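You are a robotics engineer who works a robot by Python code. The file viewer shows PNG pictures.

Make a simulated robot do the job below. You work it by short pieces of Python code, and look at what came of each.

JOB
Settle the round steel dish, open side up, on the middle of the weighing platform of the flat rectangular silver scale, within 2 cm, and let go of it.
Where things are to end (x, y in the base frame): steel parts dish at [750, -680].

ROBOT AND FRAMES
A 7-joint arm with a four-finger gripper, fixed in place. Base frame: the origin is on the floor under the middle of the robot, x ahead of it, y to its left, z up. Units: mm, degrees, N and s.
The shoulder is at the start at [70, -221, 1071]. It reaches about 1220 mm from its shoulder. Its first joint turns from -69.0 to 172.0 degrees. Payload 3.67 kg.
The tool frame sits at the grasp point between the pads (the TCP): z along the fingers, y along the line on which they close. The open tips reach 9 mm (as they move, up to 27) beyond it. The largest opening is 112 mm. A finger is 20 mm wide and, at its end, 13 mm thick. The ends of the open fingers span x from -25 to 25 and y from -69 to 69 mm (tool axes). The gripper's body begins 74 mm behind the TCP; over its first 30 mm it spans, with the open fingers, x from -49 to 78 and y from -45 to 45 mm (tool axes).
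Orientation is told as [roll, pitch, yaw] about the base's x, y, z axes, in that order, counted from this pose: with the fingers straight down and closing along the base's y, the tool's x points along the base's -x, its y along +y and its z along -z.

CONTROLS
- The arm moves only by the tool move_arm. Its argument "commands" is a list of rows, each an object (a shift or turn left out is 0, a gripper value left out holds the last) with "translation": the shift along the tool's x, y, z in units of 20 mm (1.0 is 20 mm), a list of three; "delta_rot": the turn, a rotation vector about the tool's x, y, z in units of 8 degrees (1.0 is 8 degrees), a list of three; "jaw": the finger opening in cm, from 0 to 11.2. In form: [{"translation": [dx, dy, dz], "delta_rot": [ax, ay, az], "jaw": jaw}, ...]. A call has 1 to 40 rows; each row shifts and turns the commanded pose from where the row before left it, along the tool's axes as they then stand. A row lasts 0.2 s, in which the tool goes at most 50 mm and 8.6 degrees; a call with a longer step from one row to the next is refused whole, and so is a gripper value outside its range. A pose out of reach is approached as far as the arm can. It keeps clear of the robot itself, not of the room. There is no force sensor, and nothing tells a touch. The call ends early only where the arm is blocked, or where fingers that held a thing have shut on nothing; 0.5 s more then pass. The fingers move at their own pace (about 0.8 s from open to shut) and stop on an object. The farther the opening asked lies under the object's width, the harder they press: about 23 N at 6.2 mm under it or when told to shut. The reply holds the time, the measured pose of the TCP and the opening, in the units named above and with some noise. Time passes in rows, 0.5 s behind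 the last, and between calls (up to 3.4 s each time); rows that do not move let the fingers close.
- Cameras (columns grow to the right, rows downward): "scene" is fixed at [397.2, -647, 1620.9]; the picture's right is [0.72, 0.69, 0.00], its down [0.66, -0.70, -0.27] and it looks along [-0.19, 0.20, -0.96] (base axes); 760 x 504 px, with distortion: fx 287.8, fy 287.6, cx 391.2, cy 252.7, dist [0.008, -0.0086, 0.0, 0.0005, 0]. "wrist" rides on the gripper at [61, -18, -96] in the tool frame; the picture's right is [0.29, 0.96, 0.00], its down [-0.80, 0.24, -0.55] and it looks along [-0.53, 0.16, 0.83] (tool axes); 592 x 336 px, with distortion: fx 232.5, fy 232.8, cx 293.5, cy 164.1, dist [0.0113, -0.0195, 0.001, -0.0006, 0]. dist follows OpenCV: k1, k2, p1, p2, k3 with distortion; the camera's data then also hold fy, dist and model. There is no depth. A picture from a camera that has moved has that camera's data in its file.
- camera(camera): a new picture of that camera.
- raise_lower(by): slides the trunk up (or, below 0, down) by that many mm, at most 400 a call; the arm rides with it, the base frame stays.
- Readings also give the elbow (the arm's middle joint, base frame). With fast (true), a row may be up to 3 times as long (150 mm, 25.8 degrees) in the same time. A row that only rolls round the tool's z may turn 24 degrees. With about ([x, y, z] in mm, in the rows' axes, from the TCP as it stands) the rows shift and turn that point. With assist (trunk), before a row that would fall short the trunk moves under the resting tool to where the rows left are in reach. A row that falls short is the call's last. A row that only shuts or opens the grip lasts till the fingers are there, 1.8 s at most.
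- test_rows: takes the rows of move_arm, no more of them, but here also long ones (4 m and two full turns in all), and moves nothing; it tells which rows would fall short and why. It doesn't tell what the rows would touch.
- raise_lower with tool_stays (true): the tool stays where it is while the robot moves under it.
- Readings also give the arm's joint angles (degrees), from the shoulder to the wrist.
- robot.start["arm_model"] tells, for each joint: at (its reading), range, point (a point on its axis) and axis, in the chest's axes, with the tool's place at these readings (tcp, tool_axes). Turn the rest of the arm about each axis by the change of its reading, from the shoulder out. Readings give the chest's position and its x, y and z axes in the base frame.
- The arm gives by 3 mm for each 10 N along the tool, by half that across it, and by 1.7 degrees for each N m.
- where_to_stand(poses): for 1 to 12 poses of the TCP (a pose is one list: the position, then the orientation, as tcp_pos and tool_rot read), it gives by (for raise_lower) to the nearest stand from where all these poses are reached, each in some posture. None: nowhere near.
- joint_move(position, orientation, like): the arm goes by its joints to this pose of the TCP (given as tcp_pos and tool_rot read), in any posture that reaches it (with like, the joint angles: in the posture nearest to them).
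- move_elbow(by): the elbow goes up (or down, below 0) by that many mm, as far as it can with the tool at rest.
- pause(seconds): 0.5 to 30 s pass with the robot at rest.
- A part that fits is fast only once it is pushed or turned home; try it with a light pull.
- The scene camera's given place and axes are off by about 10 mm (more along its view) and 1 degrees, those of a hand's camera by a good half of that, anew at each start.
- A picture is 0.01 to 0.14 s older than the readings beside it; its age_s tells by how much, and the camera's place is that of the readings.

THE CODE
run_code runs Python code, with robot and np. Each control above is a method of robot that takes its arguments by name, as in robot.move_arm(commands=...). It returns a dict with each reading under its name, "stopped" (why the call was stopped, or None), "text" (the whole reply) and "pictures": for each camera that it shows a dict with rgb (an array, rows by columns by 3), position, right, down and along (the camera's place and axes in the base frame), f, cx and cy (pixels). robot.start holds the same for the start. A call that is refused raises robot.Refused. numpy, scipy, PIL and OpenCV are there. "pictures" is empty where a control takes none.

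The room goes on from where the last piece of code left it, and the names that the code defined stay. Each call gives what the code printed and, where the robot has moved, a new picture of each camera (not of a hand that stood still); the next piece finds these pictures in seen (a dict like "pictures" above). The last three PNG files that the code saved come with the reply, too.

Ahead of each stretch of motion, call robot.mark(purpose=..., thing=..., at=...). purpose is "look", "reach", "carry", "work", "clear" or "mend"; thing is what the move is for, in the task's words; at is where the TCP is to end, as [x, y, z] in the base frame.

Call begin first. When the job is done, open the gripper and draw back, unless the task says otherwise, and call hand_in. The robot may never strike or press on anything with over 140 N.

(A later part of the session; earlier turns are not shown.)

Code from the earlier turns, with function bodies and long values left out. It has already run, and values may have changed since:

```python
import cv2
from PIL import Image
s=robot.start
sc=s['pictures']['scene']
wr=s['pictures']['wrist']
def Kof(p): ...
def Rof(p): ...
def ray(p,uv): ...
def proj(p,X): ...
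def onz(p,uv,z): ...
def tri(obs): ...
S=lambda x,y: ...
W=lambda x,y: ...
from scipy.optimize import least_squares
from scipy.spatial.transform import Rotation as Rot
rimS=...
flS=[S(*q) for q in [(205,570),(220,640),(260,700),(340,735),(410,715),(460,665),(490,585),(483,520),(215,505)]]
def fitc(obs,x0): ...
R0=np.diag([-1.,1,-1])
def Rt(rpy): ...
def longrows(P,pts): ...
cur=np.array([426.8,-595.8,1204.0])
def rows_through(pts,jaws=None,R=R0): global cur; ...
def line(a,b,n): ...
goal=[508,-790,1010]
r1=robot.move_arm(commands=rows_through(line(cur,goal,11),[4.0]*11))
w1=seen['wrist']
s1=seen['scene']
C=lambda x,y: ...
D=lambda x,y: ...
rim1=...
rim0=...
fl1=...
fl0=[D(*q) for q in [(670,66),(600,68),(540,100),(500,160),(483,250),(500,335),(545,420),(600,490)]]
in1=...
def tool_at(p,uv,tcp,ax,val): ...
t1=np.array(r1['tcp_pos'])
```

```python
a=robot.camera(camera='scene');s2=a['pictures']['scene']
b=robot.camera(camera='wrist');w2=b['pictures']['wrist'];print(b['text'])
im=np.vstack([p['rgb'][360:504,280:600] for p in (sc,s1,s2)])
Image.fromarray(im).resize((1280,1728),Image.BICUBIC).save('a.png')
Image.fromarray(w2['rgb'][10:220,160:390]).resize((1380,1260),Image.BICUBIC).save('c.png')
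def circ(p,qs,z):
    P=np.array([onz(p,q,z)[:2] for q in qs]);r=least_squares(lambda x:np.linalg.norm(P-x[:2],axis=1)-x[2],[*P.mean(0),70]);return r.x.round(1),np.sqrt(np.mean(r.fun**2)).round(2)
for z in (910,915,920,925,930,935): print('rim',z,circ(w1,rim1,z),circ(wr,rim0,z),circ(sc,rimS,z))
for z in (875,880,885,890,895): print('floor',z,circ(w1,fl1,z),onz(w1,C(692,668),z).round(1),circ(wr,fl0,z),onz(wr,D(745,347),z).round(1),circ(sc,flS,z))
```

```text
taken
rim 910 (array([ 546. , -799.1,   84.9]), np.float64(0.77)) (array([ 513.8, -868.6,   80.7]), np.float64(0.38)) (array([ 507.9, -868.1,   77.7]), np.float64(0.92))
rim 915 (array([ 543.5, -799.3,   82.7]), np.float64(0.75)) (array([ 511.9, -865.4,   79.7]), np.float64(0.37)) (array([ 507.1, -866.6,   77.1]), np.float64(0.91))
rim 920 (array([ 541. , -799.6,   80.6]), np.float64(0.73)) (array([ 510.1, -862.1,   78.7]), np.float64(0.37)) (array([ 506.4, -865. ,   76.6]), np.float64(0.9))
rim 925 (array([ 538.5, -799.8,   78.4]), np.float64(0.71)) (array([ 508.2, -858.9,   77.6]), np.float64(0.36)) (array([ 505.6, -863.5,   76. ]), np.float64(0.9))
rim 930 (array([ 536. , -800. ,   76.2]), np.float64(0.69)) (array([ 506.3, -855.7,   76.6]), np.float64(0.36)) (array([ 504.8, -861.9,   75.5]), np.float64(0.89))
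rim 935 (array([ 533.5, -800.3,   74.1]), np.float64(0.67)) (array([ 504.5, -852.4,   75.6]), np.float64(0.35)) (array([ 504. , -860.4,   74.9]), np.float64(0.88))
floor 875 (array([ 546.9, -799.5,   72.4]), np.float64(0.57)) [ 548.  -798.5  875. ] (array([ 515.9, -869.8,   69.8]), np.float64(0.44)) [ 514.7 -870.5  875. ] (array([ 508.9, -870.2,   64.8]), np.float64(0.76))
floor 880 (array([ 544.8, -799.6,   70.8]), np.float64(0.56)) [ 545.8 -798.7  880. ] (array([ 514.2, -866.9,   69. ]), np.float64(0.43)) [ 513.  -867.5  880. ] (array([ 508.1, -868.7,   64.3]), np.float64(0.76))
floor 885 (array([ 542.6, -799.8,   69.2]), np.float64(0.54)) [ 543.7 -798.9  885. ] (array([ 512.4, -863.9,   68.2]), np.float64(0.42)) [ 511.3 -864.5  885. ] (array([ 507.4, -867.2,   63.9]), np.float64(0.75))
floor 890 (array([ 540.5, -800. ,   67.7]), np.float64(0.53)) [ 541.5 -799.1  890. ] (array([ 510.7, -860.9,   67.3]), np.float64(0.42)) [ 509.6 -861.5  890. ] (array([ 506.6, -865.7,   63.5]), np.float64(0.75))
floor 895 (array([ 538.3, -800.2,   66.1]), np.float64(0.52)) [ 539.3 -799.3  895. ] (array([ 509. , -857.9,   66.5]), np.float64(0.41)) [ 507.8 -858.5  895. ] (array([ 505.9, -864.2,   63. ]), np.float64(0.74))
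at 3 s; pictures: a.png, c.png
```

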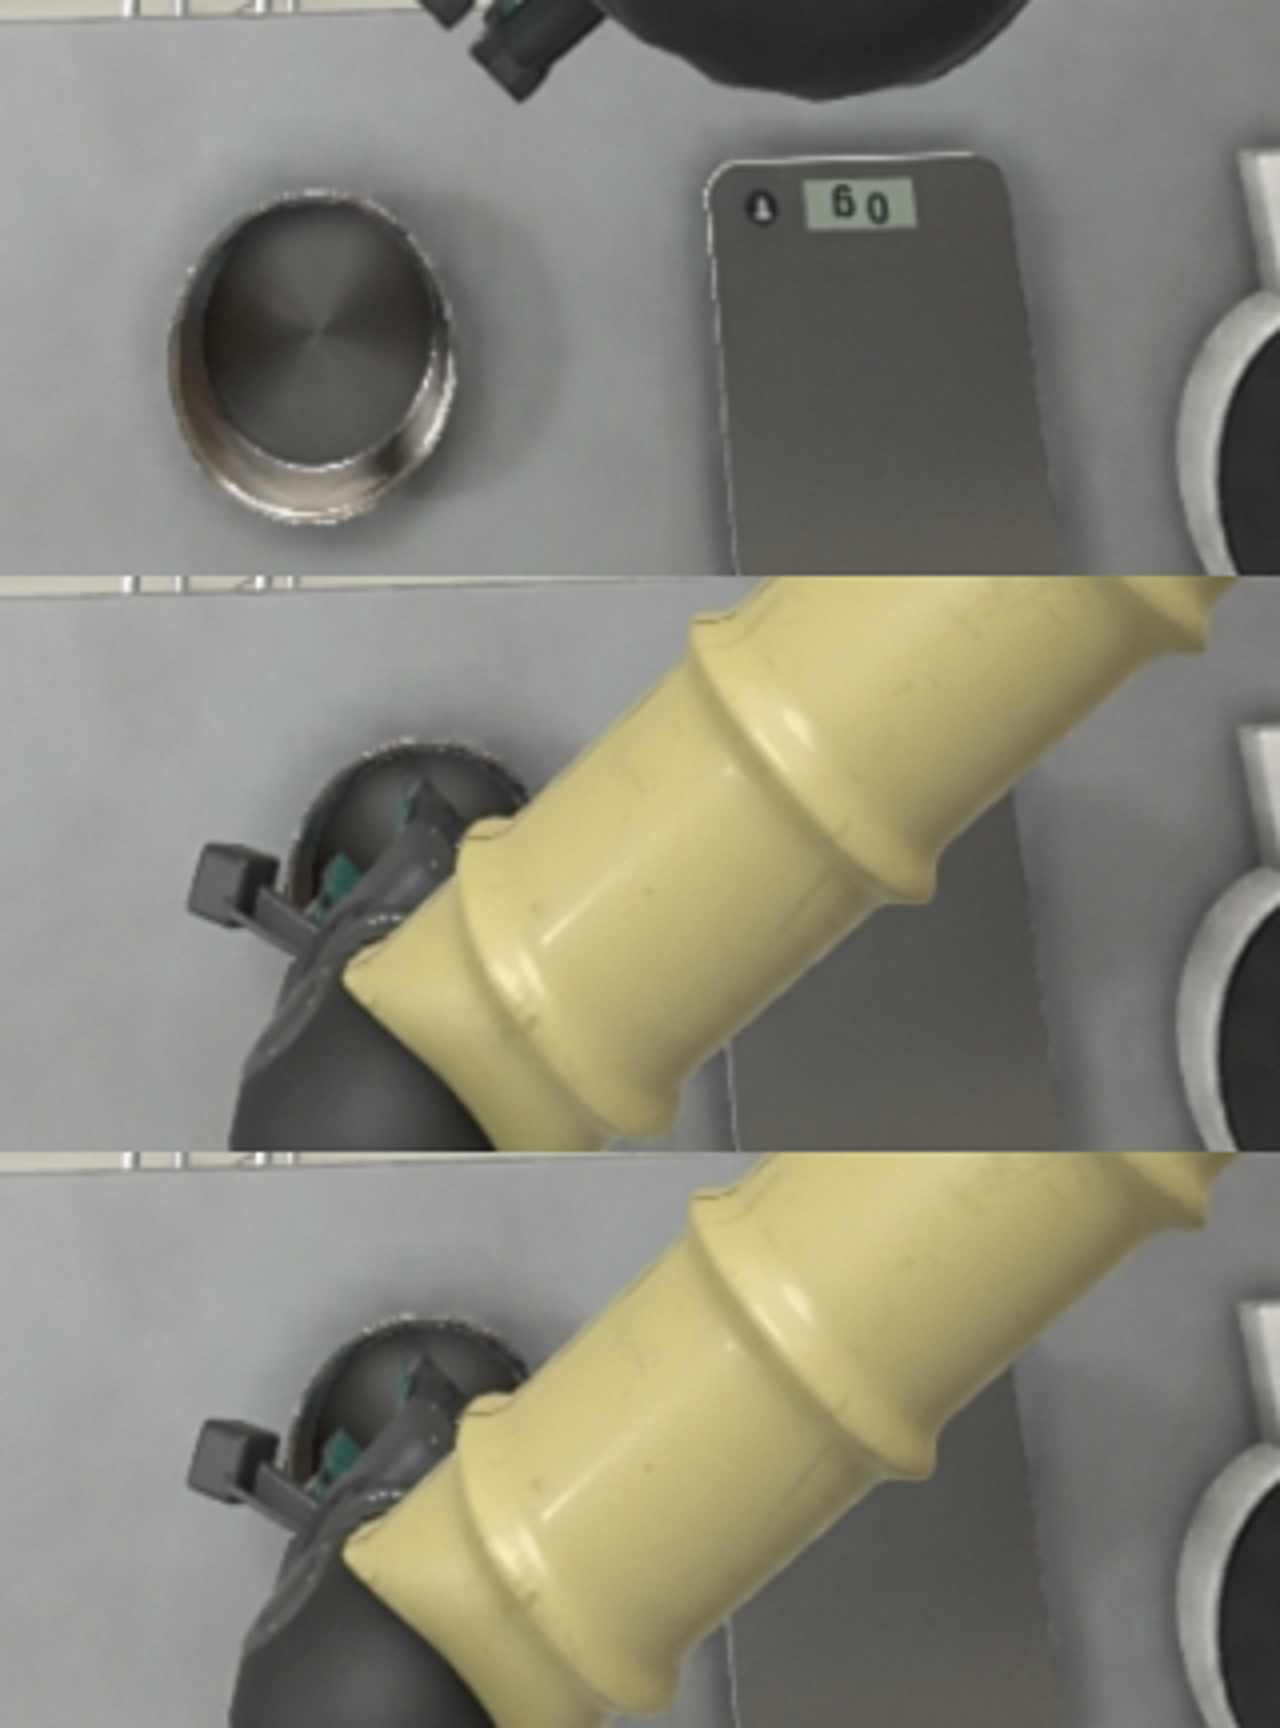

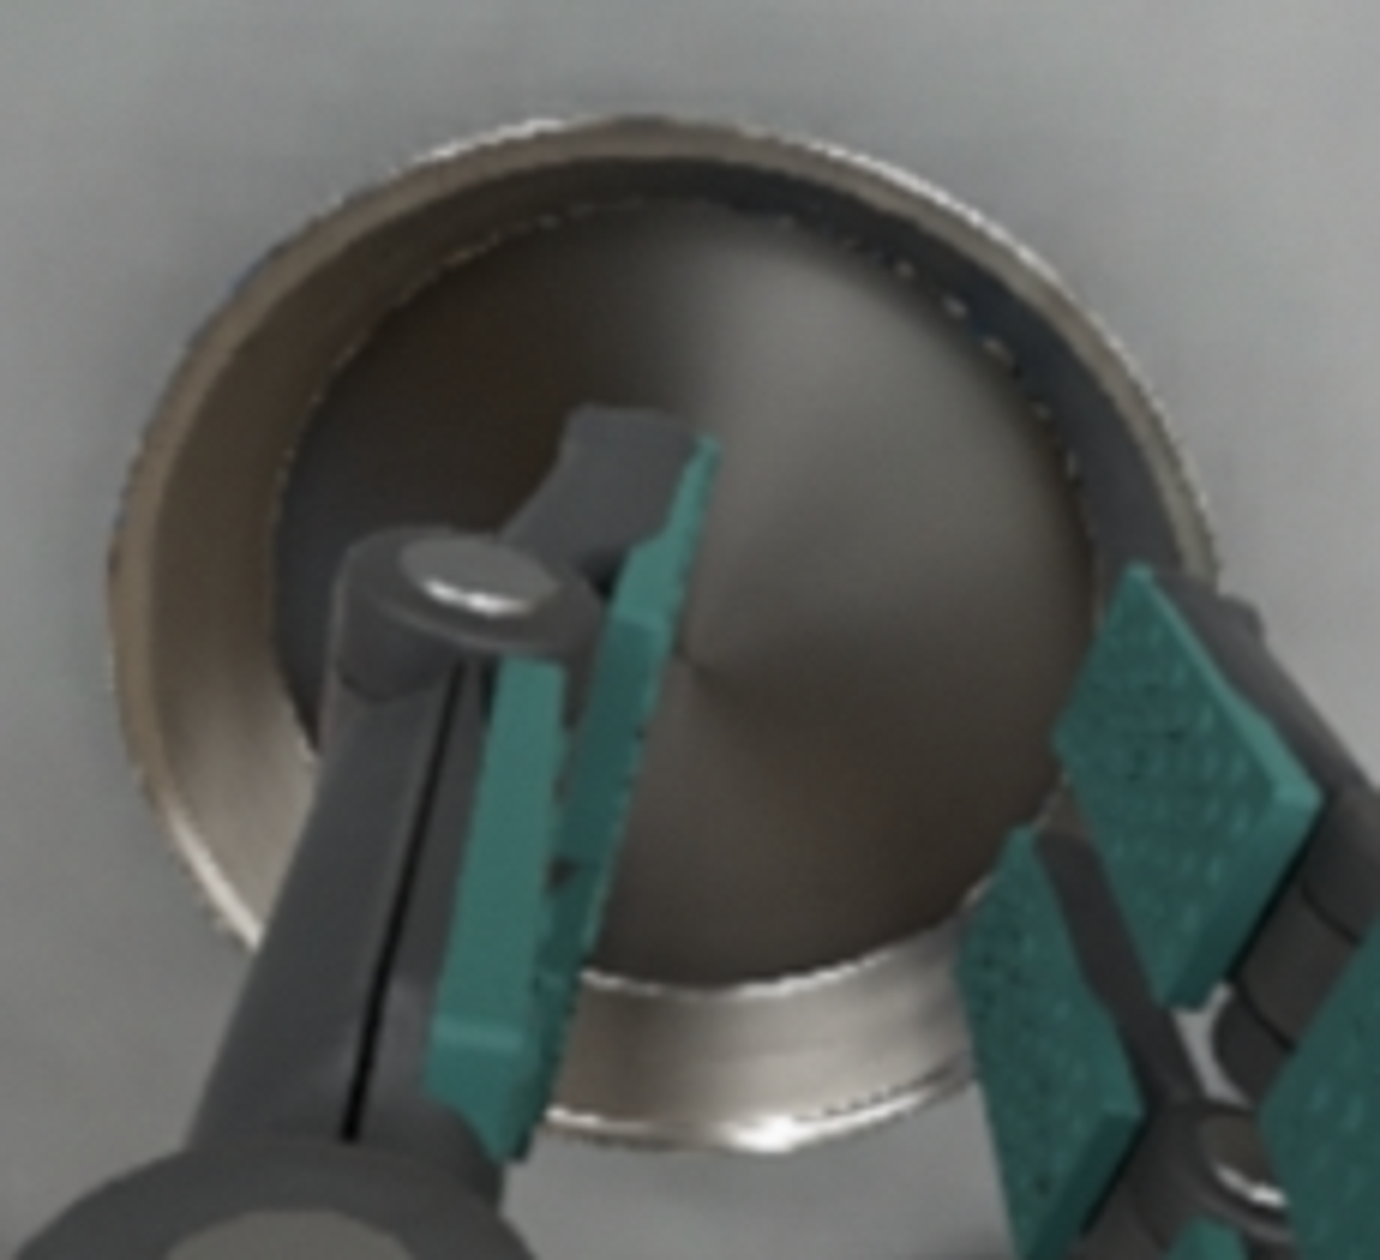

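```python
def adj(p,d):
    q=dict(p);Rm=Rof(p)@Rot.from_rotvec(np.radians(d[3:6])).as_matrix()
    q['position']=p['position']+Rof(p)@d[:3];q['right'],q['down'],q['along']=Rm.T;return q
t0=np.array(s['tcp_pos'])
print(R0.T@(wr['position']-t0),R0.T@(w1['position']-t1),R0.T@(w2['position']-t1))
camT=dict(w1);camT['position']=np.array([60.6,-18.4,-96.4])
for k in('right','down','along'):camT[k]=R0.T@w1[k]
tips0=[((25,-1),D(1210,425)),((5,-1),D(1195,668)),((-5,-1),D(1183,770)),((-25,-1),D(1172,965)),((25,1),W(1250,404)),((5,1),W(1196,487)),((-5,1),W(1168,533)),((-25,1),W(1122,600))]
tips1=[((25,-1),C(718,440)),((25,1),C(1132,568)),((5,1),C(1055,740)),((-5,1),C(1012,832)),((-25,1),C(955,960))]
pts=[[('s',sc,S(902,410)),('w',wr,W(729,484))],[('s',sc,S(1047,410)),('w',wr,W(781,551))],[('s',sc,S(954,376)),('w',wr,W(765,499))],[('s',sc,S(1091,372)),('w',wr,W(811,562))],[('s',sc,S(1096,434)),('w',wr,W(786,575))],[('s',sc,S(960,439)),('w',wr,W(739,514))],
[('w',w1,W(284,377)),('w',wr,D(374,553))],[('w',w1,W(159,477)),('w',wr,D(237,684))]]
A=lambda x,y:(280+(x+.5)/4-.5,360+(y-576+.5)/4-.5)
rimS1=[A(*q) for q in [(415,739),(370,747),(330,775),(303,820),(287,880),(470,747),(510,778),(529,803)]]
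def cres(p,qs,c,z,r):
    out=[]
    for q in qs:
        X=onz(p,q,z);v=X[:2]-c;n=np.linalg.norm(v);Y=np.r_[c+v/n*r,z]
        out.append((n-r)*p['f']/np.dot(X-p['position'],p['along']))
    return np.array(out)
def F(x,show=False):
    dw,ds=x[:6],x[6:12];z0,z1,g=x[12:15];c0=x[15:17];c1=x[17:19];zr,rr,zf,rf,zb,zs=x[19:25]
    cam=lambda k,p:adj(p,dw if k=='w' else ds)
    R=[dw[:3]/4,dw[3:]/.5,ds[:3]/8,ds[3:]/.8,[(z0-8.5)/1.,(z1-25)/2,g/.7,(zf-zb-2)/1.5]]
    ct=adj(camT,dw)
    for (xx,sg),uv in tips0:R.append((proj(ct,[xx,sg*(56.1+g),z0])[0]-uv)/1.)
    for (xx,sg),uv in tips1:R.append((proj(ct,[xx,sg*(20.1+g),z1])[0]-uv)/1.)
    for i,o in enumerate(pts):
        z=zs if i<6 else zb
        X=onz(cam(*o[0][:2]),o[0][2],z);R.append((proj(cam(*o[1][:2]),X)[0]-o[1][2])/.7)
    a0,a1,as_=cam('w',wr),cam('w',w1),cam('s',sc)
    R+= [cres(a0,rim0,c0,zr,rr)/.7,cres(as_,rimS,c0,zr,rr)/.7,cres(a1,rim1,c1,zr,rr)/.7,cres(as_,rimS1,c1,zr,rr)/.7,cres(a0,fl0,c0,zf,rf)/.7,cres(a1,fl1,c1,zf,rf)/.7]
    R+= [(proj(a0,[*c0,zf])[0]-D(745,347))/.7,(proj(a1,[*c1,zf])[0]-C(692,668))/.7,(proj(as_,[*c0,zf])[0]-S(345,568))/.7]
    if show:
        for r in R:print(np.round(r,1))
    return np.concatenate(R)
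x0=np.r_[np.zeros(12),9,25,0,508,-860,539,-800,928,77,892,67,888,905]
r=least_squares(F,x0);xs=r.x;sd=np.sqrt(np.diag(np.linalg.inv(r.jac.T@r.jac)))
np.set_printoptions(suppress=True,linewidth=150)
print(xs.round(1));print(sd.round(1));F(xs,True);
```

```text
[ 59.3 -19.9 -97.4] [ 60.2 -18.7 -96.6] [ 60.2 -18.7 -96.6]
[  -5.7    4.9   -6.2    0.4    0.3    0.5    6.4   -2.4   -6.3    0.4   -0.1    0.4    8.6   27.1    0.4  501.7 -855.6  535.  -804.7  940.3   74.7
  911.    63.3  907.7  911.6]
[0.3 0.7 1.1 0.2 0.1 0.1 5.8 5.2 4.3 0.5 0.5 0.4 0.9 1.1 0.3 1.  0.9 0.6 0.3 1.5 0.4 1.7 0.4 2.1 7.9]
[-1.4  1.2 -1.5]
[0.7 0.6 1.1]
[ 0.8 -0.3 -0.8]
[ 0.4 -0.2  0.5]
[0.1 1.  0.5 0.9]
[0.2 0.2]
[-0.4  0.1]
[0.3 0.7]
[-0.2 -0.8]
[ 0.5 -1.2]
[-0.8  1.2]
[ 0.  -0.8]
[0.  0.8]
[ 0.1 -0. ]
[-0.3 -0.9]
[-0.5  0.6]
[ 0.9 -1.2]
[-0.1  1.9]
[ 0.7 -0.8]
[-0.2 -0.6]
[1.  1.1]
[1.4 0.3]
[-0.9 -0.4]
[-1.2  0.7]
[-1.7 -0.4]
[-0.3 -1.6]
[-0.2  0.3  0.5  0.5  0.5  0.4 -0.1  0.4  0.8 -0.7  0.4  0.3  0.4 -0.1]
[ 0.6  0.2  0.3  0.3 -0.8 -1.2 -1.   0.3  0.3  0.6  0.3 -0.2  0.7  0.5 -0.7 -0.2  1.   1.1]
[-0.3  0.9 -0.5 -0.5 -0.2 -1.  -0.3  0.1  0.8  0.8 -0.6 -2.8 -1.6  1.7  2.3  0.6 -0.8 -1.  -1.2  1.   1.2  0.4 -0.2]
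[ 0.1  1.4  1.4 -0.4 -1.2 -0.  -2.  -2.9]
[-0.4  0.5  0.4 -0.4 -0.1  0.  -0.1  1.2]
[ 0.   1.8  0.6  0.4 -1.3 -1.1 -0.2  0.9 -0.2 -0.2 -0.4  0.6 -1.7  0.3 -0.5 -0.3  0.6 -0.3]
[-0.6 -0. ]
[-0.6 -1.7]
[ 0.6 -0.9]
at 3 s; pictures: none, as the robot has not moved
```

```python
goal=[535,-733,988]
robot.mark(purpose='reach',thing='round steel dish',at=goal)
r2=robot.move_arm(commands=rows_through(line(cur,goal,5)))
print(r2['text'])
```

```text
time: 4.8
tcp_pos: [533.5, -735.2, 987.8]
tool_rot: [0.0, 0.0, 0.0]
gripper_width: 40.2
joint angles: [122.1, 1.4, -75.5, 99.2, -121.0, 72.2, 88.6]
elbow: [512.9, -269.0, 1340.3]
joints allow a turn about the tool's z of: [90.0, -290.0]
trunk travel left (down, up): [-519.0, 321.0]
chest position: [-0.0, -0.2, 1069.8]
chest axes: [[1.0, -0.0001, -0.0003], [0.0001, 1.0, 0.0005], [0.0003, -0.0005, 1.0]]
at 5 s; pictures: scene, wrist
```

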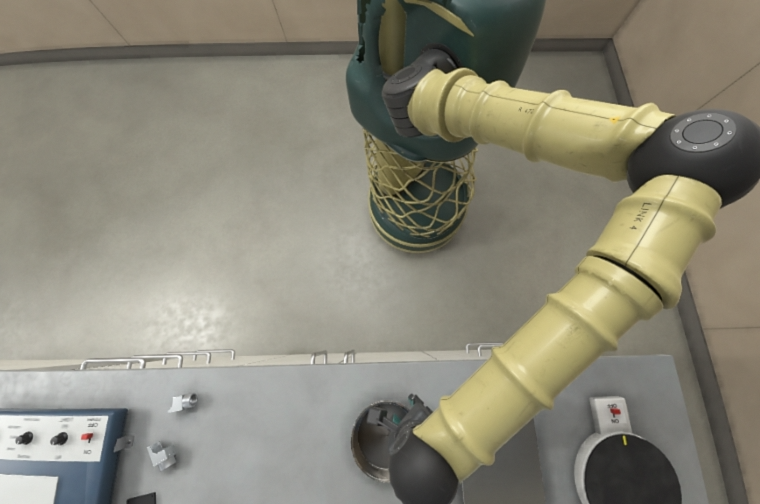

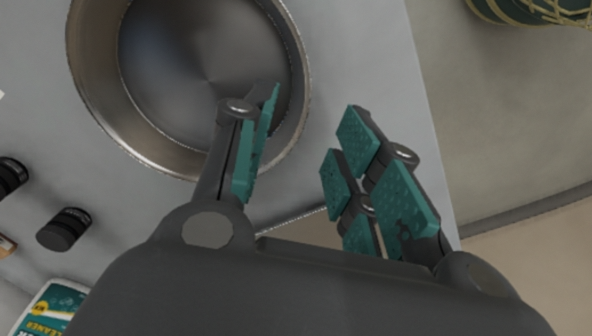

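```python
w3=seen['wrist'];s3=seen['scene']
print({a:b for a,b in w3.items() if a!='rgb'})
Image.fromarray(w3['rgb']).resize((1776,1008),Image.BICUBIC).save('b.png')
Image.fromarray(w3['rgb'][0:200,50:330]).resize((1680,1200),Image.BICUBIC).save('c.png')
Image.fromarray(s3['rgb'][330:504,290:590]).resize((1500,870),Image.BICUBIC).save('a.png')
```

```text
{'position': array([ 474.3, -751.9, 1083.8]), 'right': array([-0.2869,  0.9579,  0.001 ]), 'down': array([0.7986, 0.2386, 0.5527]), 'along': array([ 0.5292,  0.1593, -0.8335]), 'f': 232.5, 'cx': 293.5, 'cy': 164.1, 'fy': 232.8, 'dist': array([ 0.0113, -0.0195,  0.001 , -0.0006,  0.    ]), 'model': 'radial', 'age_s': 0.023}
at 5 s; pictures: b.png, c.png, a.png
```

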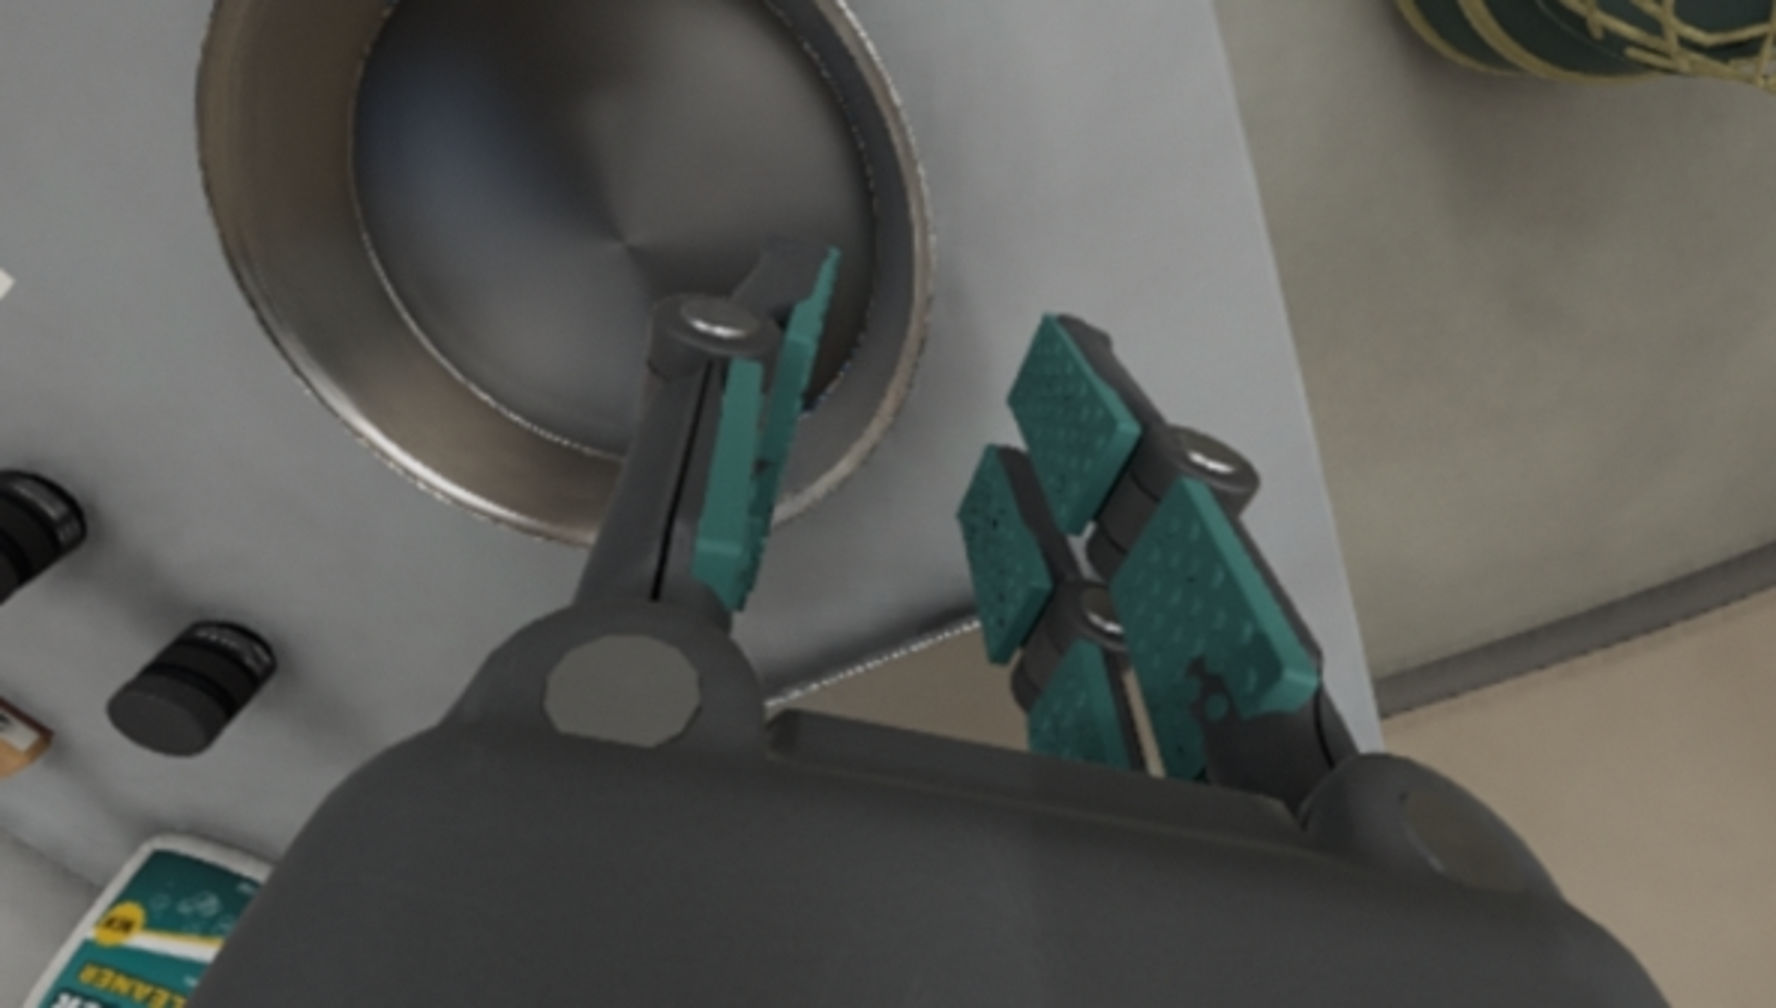

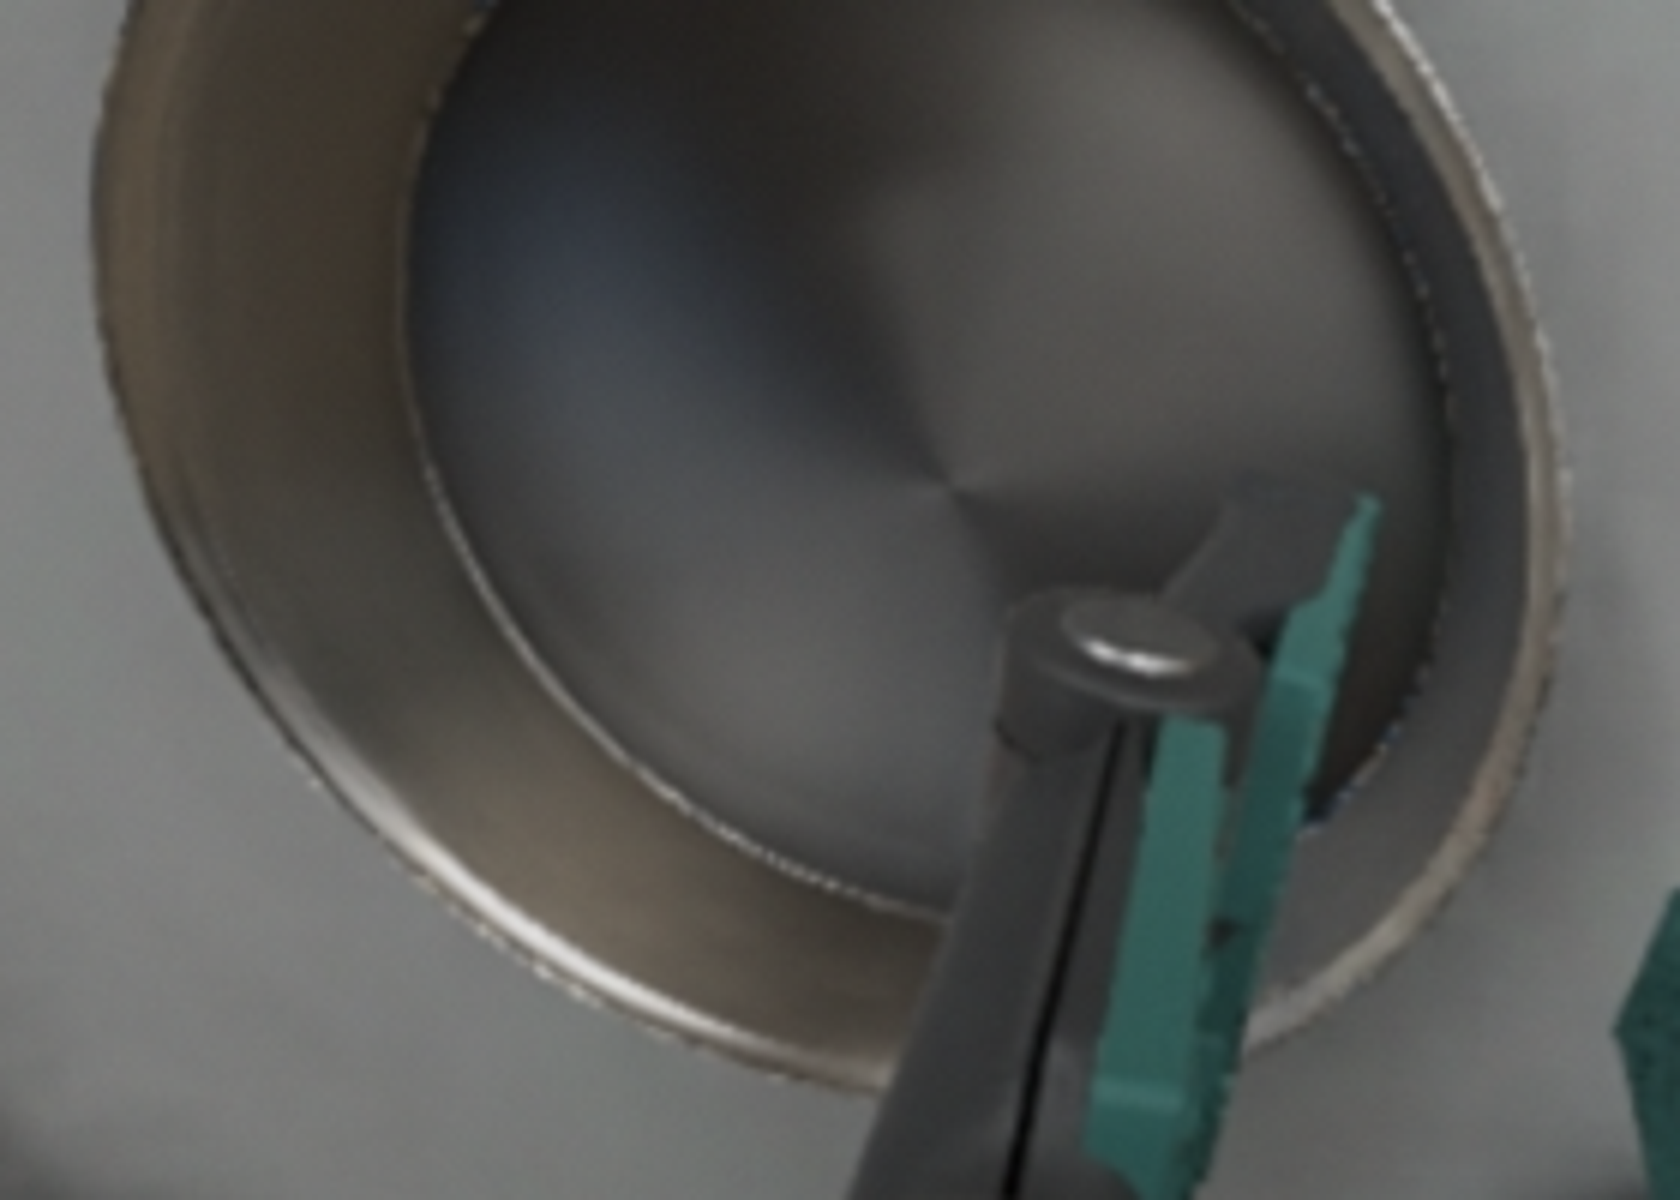

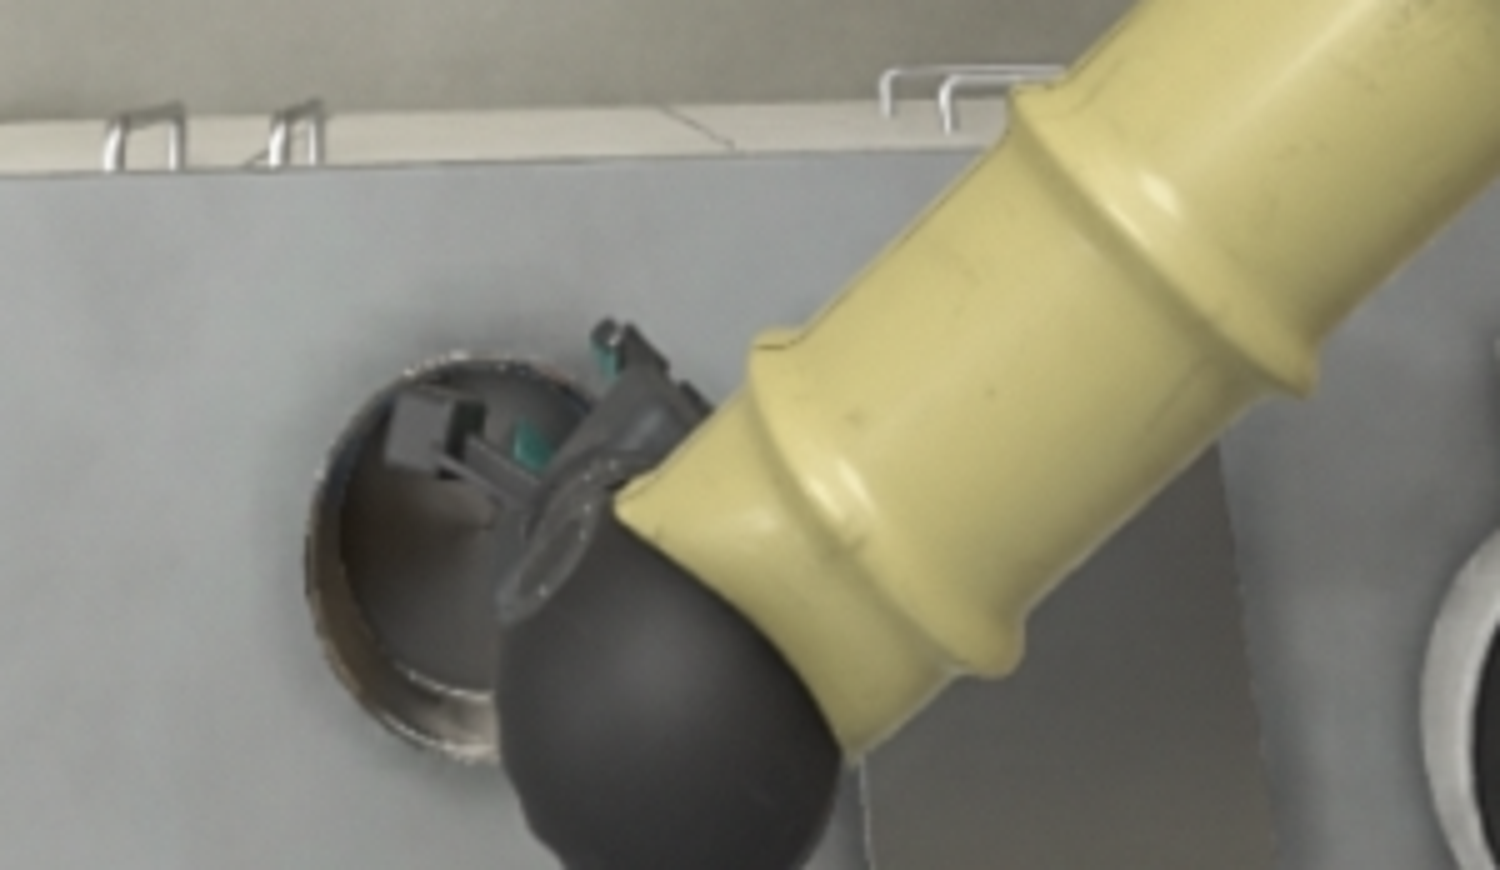

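```python
E=lambda x,y:(50+(x+.5)/6-.5,(y+.5)/6-.5)
rim3=[E(*q) for q in [(128,10),(100,100),(89,220),(100,360),(140,510),(215,660),(310,780),(415,885),(540,975),(660,1040),(780,1080),(870,1097),(1270,1045),(1380,980),(1470,875),(1535,740),(1568,600),(1570,480),(1548,345),(1500,205),(1445,90),(1395,10)]]
fl3=[E(*q) for q in [(480,10),(435,100),(405,220),(405,350),(430,470),(490,610),(580,720),(680,800),(800,872),(920,912),(1345,797),(1400,725),(1440,600),(1452,450),(1418,300),(1350,150),(1270,45)]]
rimS3=[S(*q) for q in [(465,353),(410,370),(355,415),(320,475),(305,550),(316,630),(352,695),(400,738),(465,762),(520,362),(570,380)]]
edge=[(wr,[W(585,510),W(640,481),W(700,449)]),(w1,[W(890,723),W(950,701),W(1005,680)]),(w3,[W(775,703),W(870,664),W(972,625)])]
edgeS=[S(838,440),S(846,550),S(856,680),S(870,850)]
bedge=[(w1,[W(1273,10),W(1408,700)]),(w3,[W(1213,10),W(1378,710)]),(wr,[W(627,10),W(1065,735)])]
bedgeS=[S(10,179),S(740,154),S(1480,136)]
def lres(p,qs,z,a,d):
    n=np.array([np.cos(a),np.sin(a)]);o=[]
    for q in qs:
        X=onz(p,q,z);e=X[:2]@n-d;Y=X-np.r_[n*e,0];u=proj(p,[Y,Y+np.r_[-n[1],n[0],0]]);t=u[1]-u[0];t/=np.linalg.norm(t);v=np.array(q)-u[0];o.append(t[0]*v[1]-t[1]*v[0])
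    return np.array(o)
def F2(x,show=False,wt=1):
    dw,ds=x[:6],x[6:12];z0,z1,g=x[12:15];c0=x[15:17];c1=x[17:19];zr,rr,zf,rf,zb,zs=x[19:25];ea,ed,ba,bd=x[25:29];dn=x[29:47].reshape(3,6)
    cams={id(p):adj(p,dw+dn[i]) for i,p in enumerate((wr,w1,w3))};cams[id(sc)]=adj(sc,ds)
    cam=lambda k,p:cams[id(p)]
    R=[dw[:3]/4,dw[3:]/.5,ds[:3]/8,ds[3:]/.8,[(z0-8.5)/1.,(z1-25.5)/1.5,g/.7,(zf-zb-2)/1.5],dn[:,:3].ravel()/.6,dn[:,3:].ravel()/.07]
    ct=adj(camT,dw)
    for (xx,sg),uv in tips0:R.append((proj(ct,[xx,sg*(56.1+g),z0])[0]-uv)*wt)
    for (xx,sg),uv in tips1:R.append((proj(ct,[xx,sg*(20.1+g),z1])[0]-uv)*wt)
    for i,o in enumerate(pts+[[('w',w1,W(284,377)),('w',w3,W(15,283))]]):
        z=zs if i<6 else zb
        X=onz(cam(*o[0][:2]),o[0][2],z);R.append((proj(cam(*o[1][:2]),X)[0]-o[1][2])/.7)
    a0,a1,a3,as_=[cams[id(p)] for p in (wr,w1,w3,sc)]
    R+= [cres(a0,rim0,c0,zr,rr)/.7,cres(as_,rimS,c0,zr,rr)/.7,cres(a1,rim1,c1,zr,rr)/.7,cres(as_,rimS3,c1,zr,rr)/.7,cres(a0,fl0,c0,zf,rf)/.7,cres(a1,fl1,c1,zf,rf)/.7,cres(a3,rim3,c1,zr,rr)/.7,cres(a3,fl3,c1,zf,rf)/.7]
    R+= [(proj(a0,[*c0,zf])[0]-D(745,347))/.7,(proj(a1,[*c1,zf])[0]-C(692,668))/.7,(proj(as_,[*c0,zf])[0]-S(345,568))/.7,(proj(a3,[*c1,zf])[0]-E(950,490))/.7]
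    for p,qs in edge+[(sc,edgeS)]:R.append(lres(cams[id(p)],qs,zs-1,ea,ed)/.6)
    for p,qs in bedge+[(sc,bedgeS)]:R.append(lres(cams[id(p)],qs,zb,ba,bd)/1.)
    if show:
        for r in R:print(np.round(r,1))
    return np.concatenate(R)
x0=np.r_[xs,np.pi/4,-35,-np.pi/4,800,np.zeros(18)]
for wt in (0.01,1):
    r=least_squares(F2,x0,kwargs={'wt':wt},x_scale='jac');x2=r.x;sd=np.sqrt(np.diag(np.linalg.inv(r.jac.T@r.jac)))
    print(x2[:29].round(1),r.cost);print(sd[:29].round(1))
F2(x2,True);
```

```text
[  -1.9   -0.    -0.6    0.1    0.3    0.6    5.    -4.5    2.5    0.2   -0.     0.2    8.5   25.5   -0.   501.1 -852.5  534.2 -801.1  933.2   75.1
  903.7   63.4  895.2  909.2    0.8  -33.2   -0.8  798.5] 69.41904482644864
[3.6 3.6 3.6 0.2 0.2 0.3 5.8 5.4 4.7 0.5 0.4 0.3 1.  1.5 0.7 3.8 3.9 3.8 3.7 3.8 0.4 3.8 0.3 3.9 4.  0.  9.2 0.  4. ]
[  -5.6    4.4   -6.2    0.1    0.3    0.5    3.8   -5.1   -3.6   -0.    -0.     0.2    8.5   26.8    0.3  502.9 -855.9  535.9 -804.4  940.4   75.1
  910.9   63.4  902.4  916.5    0.8  -35.7   -0.8  802. ] 79.05431543526721
[0.4 0.6 1.1 0.2 0.2 0.1 5.5 4.9 3.8 0.5 0.4 0.3 0.8 1.  0.3 1.  0.9 0.8 0.6 1.5 0.4 1.6 0.3 1.8 1.8 0.  7.9 0.  1. ]
[-1.4  1.1 -1.6]
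[0.2 0.5 1. ]
[ 0.5 -0.6 -0.4]
[-0.  -0.   0.2]
[-0.   0.8  0.5  4.3]
[-0.4 -0.2 -0.1 -0.1  0.6 -0.2  0.5 -0.5  0.3]
[ 0.3 -0.2 -0.  -0.2  0.4 -0.2  0.1 -0.1  0.5]
[0.1 0.2]
[-0.4  0.1]
[0.3 0.7]
[-0.2 -0.8]
[ 0.5 -1.1]
[-0.8  1.2]
[-0.  -0.9]
[-0.1  0.6]
[ 0.2 -0. ]
[-0.2 -0.9]
[-0.4  0.6]
[ 0.9 -1.2]
[-0.2  1.8]
[ 0.4 -0.8]
[-0.3 -0.6]
[0.8 1.1]
[1.4 0.3]
[-0.9 -0.3]
[-1.4  0.8]
[-0.6  0.2]
[ 0.3 -0.6]
[-2.7 -0. ]
[-0.4  0.   0.2  0.1  0.1  0.  -0.4  0.1  0.7 -0.7  0.3  0.2  0.3 -0.4]
[ 0.4  0.1  0.2  0.3 -0.8 -1.2 -1.   0.3  0.2  0.4 -0.1 -0.6  0.1 -0.1 -1.3 -0.7  0.6  0.8]
[-0.3  0.8 -0.6 -0.7 -0.4 -1.3 -0.7 -0.3  0.4  0.4 -1.  -3.1 -1.8  1.5  2.   0.4 -1.1 -1.2 -1.4  0.9  1.2  0.4 -0.2]
[ 0.   0.  -0.2 -0.3 -0.3 -0.2 -0.3 -0.   0.4 -1.5 -0.7]
[-0.4  0.5  0.3 -0.4 -0.1  0.1 -0.   1.3]
[ 0.2  1.9  0.8  0.6 -1.2 -1.1 -0.1  1.   0.2  0.2 -0.   0.9 -1.6  0.4 -0.4 -0.2  0.8 -0.1]
[-0.8 -0.  -0.2  0.3  1.2  1.6  0.2  0.4 -0.   0.5 -0.5 -1.4 -0.6  1.3  0.6  0.2  0.8  0.8  0.5  0.   0.6  0.9]
[ 1.1  0.1 -0.3 -0.4  0.2  1.8  0.6 -1.2 -0.8 -0.7  0.2  0.6 -1.2 -0.8 -1.5 -0.4  0. ]
[-0.5 -0. ]
[-0.6 -1.7]
[ 0.9 -1.1]
[-0.3 -0.1]
[ 0.4  0.1 -0.3]
[ 0.2  0.1 -0.4]
[ 0.3 -0.4  0.3]
[ 0.3 -0.1 -0.3 -0.3]
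[ 0.5 -0.8]
[1.1 0.1]
[-1.4  1.2]
[-0.8 -1.5 -0.8]
at 5 s; pictures: none, as the robot has not moved
```

```python
dw=x2[:6];ds=x2[6:12]
curR=R0.copy()
def prow(poses,jaws=None,commit=True):
    global cur,curR
    P,R=cur.copy(),curR.copy();rows=[]
    for i,(q,rpy) in enumerate(poses):
        Rn=Rt(rpy)
        r={'translation':[float(v) for v in R.T@(np.array(q)-P)/20],'delta_rot':[float(v) for v in Rot.from_matrix(R.T@Rn).as_rotvec(degrees=True)/8]}
        if jaws is not None and jaws[i] is not None:r['jaw']=float(jaws[i])
        rows.append(r);P,R=np.array(q,float),Rn
    if commit:cur,curR=P,R
    return rows
goal=[536,-732.8,942.3]
poses=[([535.2,-731.5,984],[-4,0,0]),([535.5,-729,975],[-10,0,0]),([535.8,-728,964],[-15.5,0,0]),([536,-729.5,953],[-18,0,0]),([536,-731.8,945.5],[-18,0,0]),(goal,[-18,0,0]),(goal,[-18,0,0])]
t=robot.test_rows(commands=prow(poses+[([536,-733,990],[-18,0,0]),([750,-608,990],[-18,0,0]),([750,-608,955],[-18,0,0]),([750,-575,1060],[-18,0,0])],commit=False))['text'];print(t)
if 'every row' in t:
    robot.mark(purpose='reach',thing='round steel dish',at=goal)
    r3=robot.move_arm(commands=prow(poses,[3.2]*7));print(r3['text'])
```

```text
every row is in reach
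time: 6.3
tcp_pos: [536.6, -732.2, 942.9]
tool_rot: [-18.0, 0.0, -0.1]
gripper_width: 31.9
joint angles: [116.9, -5.7, -74.2, 108.0, -111.1, 52.8, 84.6]
elbow: [540.5, -205.2, 1296.9]
joints allow a turn about the tool's z of: [90.0, -290.0]
trunk travel left (down, up): [-519.0, 321.0]
chest position: [1.6, -0.5, 1071.3]
chest axes: [[1.0, 0.0001, -0.0003], [-0.0001, 1.0, 0.0005], [0.0003, -0.0005, 1.0]]
at 6 s; pictures: scene, wrist
```

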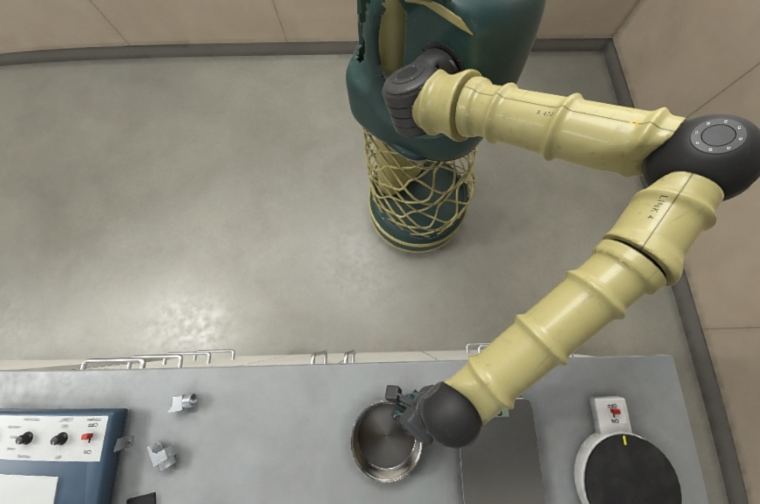

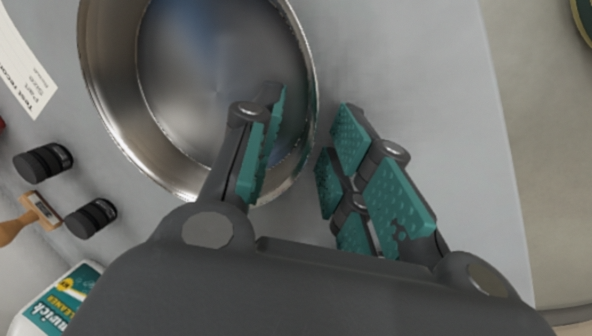

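```python
w4=seen['wrist'];s4=seen['scene']
zr,rr,zf,rf,zb,zs=x2[19:25];c1=x2[17:19]
th=np.radians(np.arange(0,360,6))
def overlay(p,d,c,Rd,name,k=3):
    q=adj(p,d);im=np.array(Image.fromarray(p['rgb']).resize((p['rgb'].shape[1]*k,p['rgb'].shape[0]*k),Image.BICUBIC))
    for r_,h in((rr,0),(rf,zf-zr),(0,zf-zr)):
        X=np.c_[r_*np.cos(th),r_*np.sin(th),h+0*th]@Rd.T+c
        for u in proj(q,X):
            if np.abs(u).max()<2000:cv2.circle(im,tuple(int(round(v)) for v in (u+.5)*k-.5),2,(255,0,0),-1)
    Image.fromarray(im).save(name);return im
overlay(w4,dw,np.r_[c1,zr],np.eye(3),'b.png');
```

```text
at 6 s; pictures: b.png
```

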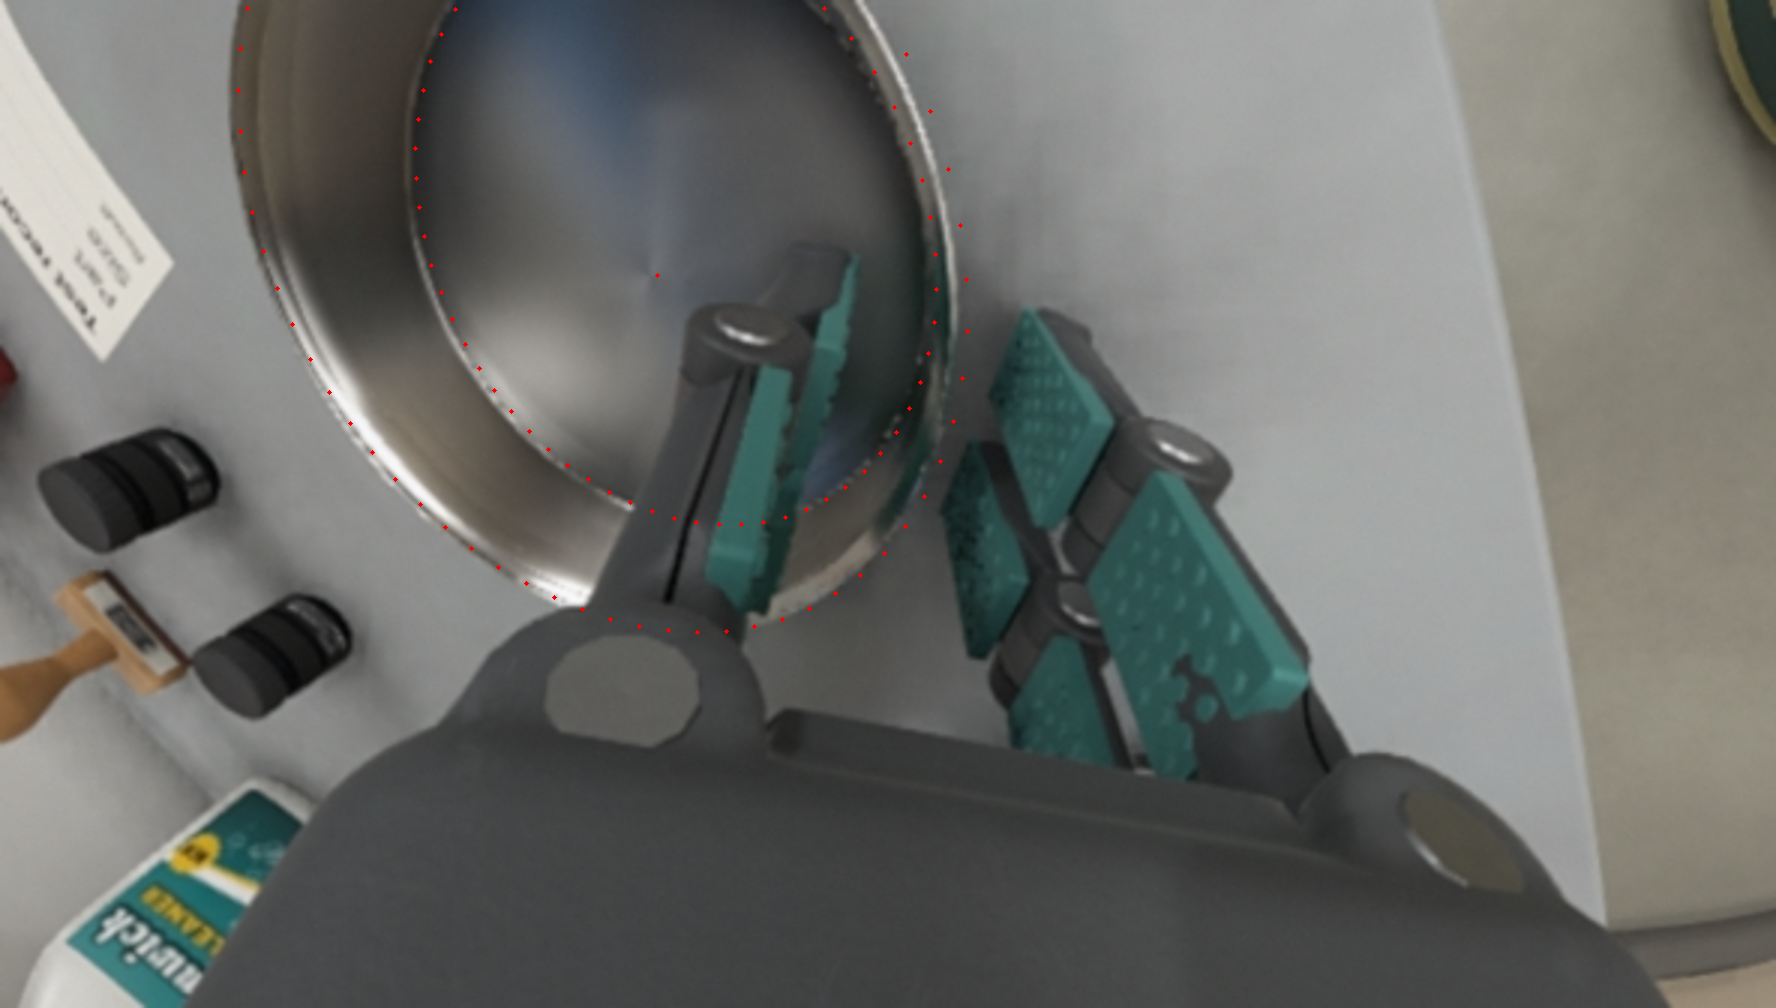

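```python
robot.mark(purpose='reach',thing='round steel dish',at=[float(v) for v in cur])
r4=robot.move_arm(commands=[{'jaw':0}]);print(r4['text'])
```

```text
time: 7.1
tcp_pos: [535.5, -733.5, 943.1]
tool_rot: [-18.3, -0.1, 0.0]
gripper_width: 7.8
joint angles: [116.9, -5.8, -74.2, 108.0, -111.0, 52.6, 84.6]
elbow: [539.5, -204.1, 1299.8]
joints allow a turn about the tool's z of: [90.0, -290.0]
trunk travel left (down, up): [-519.0, 321.0]
chest position: [1.4, -0.4, 1071.3]
chest axes: [[1.0, 0.0, -0.0001], [0.0, 1.0, 0.0003], [0.0001, -0.0003, 1.0]]
at 7 s; pictures: scene, wrist
```

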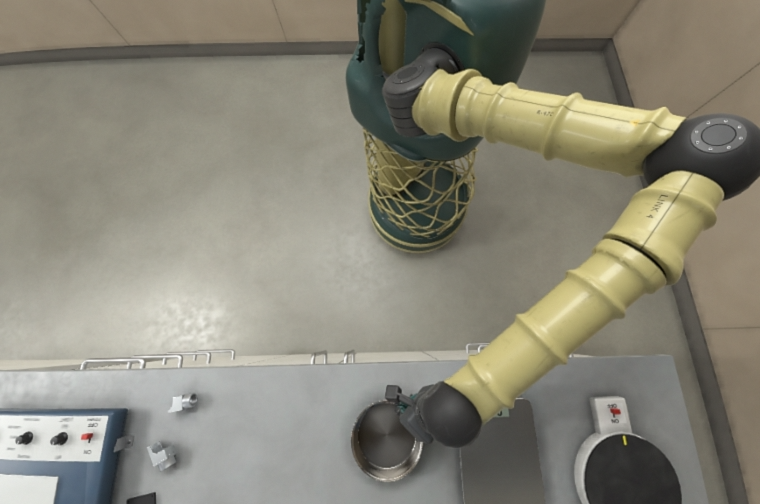

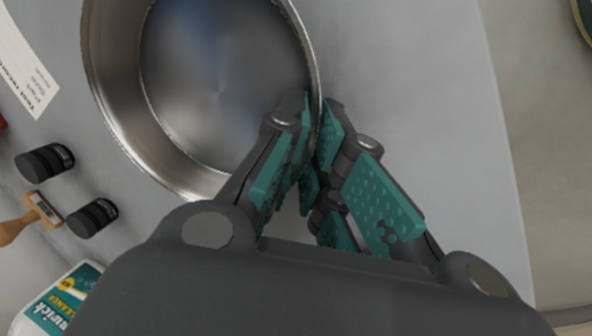

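```python
w5=seen['wrist']
goal=[541,-730,997]
robot.mark(purpose='carry',thing='round steel dish',at=goal)
r5=robot.move_arm(commands=prow([(q,[-18,0,0]) for q in line(cur,goal,6)]));print(r5['text'])
```

```text
time: 8.9
tcp_pos: [541.6, -730.5, 997.0]
tool_rot: [-17.9, 0.1, 0.0]
gripper_width: 7.8
joint angles: [119.2, -7.0, -77.5, 106.2, -115.5, 57.0, 87.3]
elbow: [531.0, -196.6, 1319.4]
joints allow a turn about the tool's z of: [90.0, -290.0]
trunk travel left (down, up): [-519.0, 321.0]
chest position: [1.8, -0.7, 1071.5]
chest axes: [[1.0, 0.0, -0.0005], [0.0, 1.0, 0.0007], [0.0005, -0.0007, 1.0]]
at 9 s; pictures: scene, wrist
```

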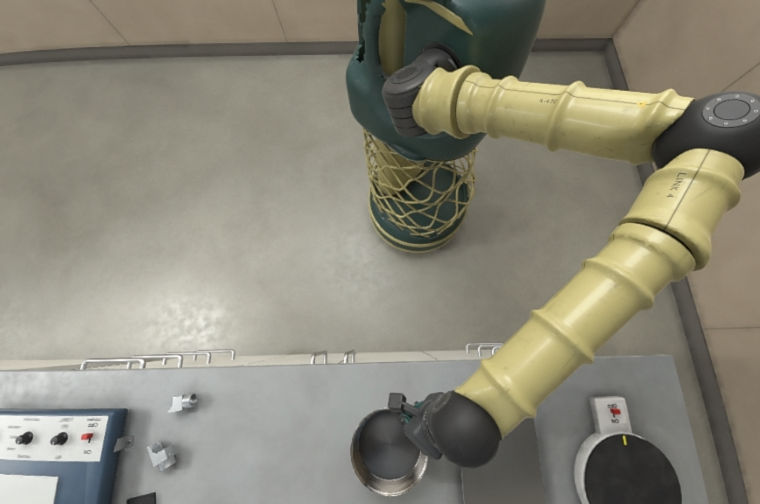

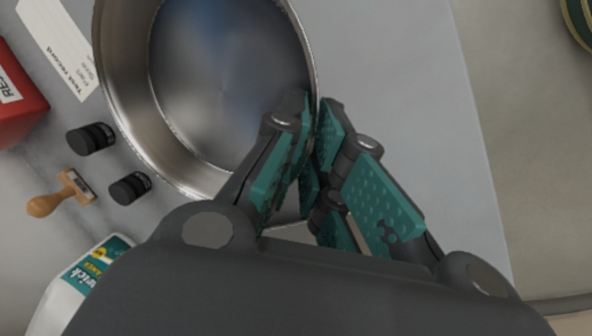

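```python
w6=seen['wrist'];s6=seen['scene']
Image.fromarray(w6['rgb'][0:220,50:330]).resize((1680,1320),Image.BICUBIC).save('c.png')
Image.fromarray(w4['rgb'][0:220,50:330]).resize((1680,1320),Image.BICUBIC).save('d.png')
Image.fromarray(s6['rgb'][330:504,290:590]).resize((1500,870),Image.BICUBIC).save('a.png')
```

```text
at 9 s; pictures: c.png, d.png, a.png
```

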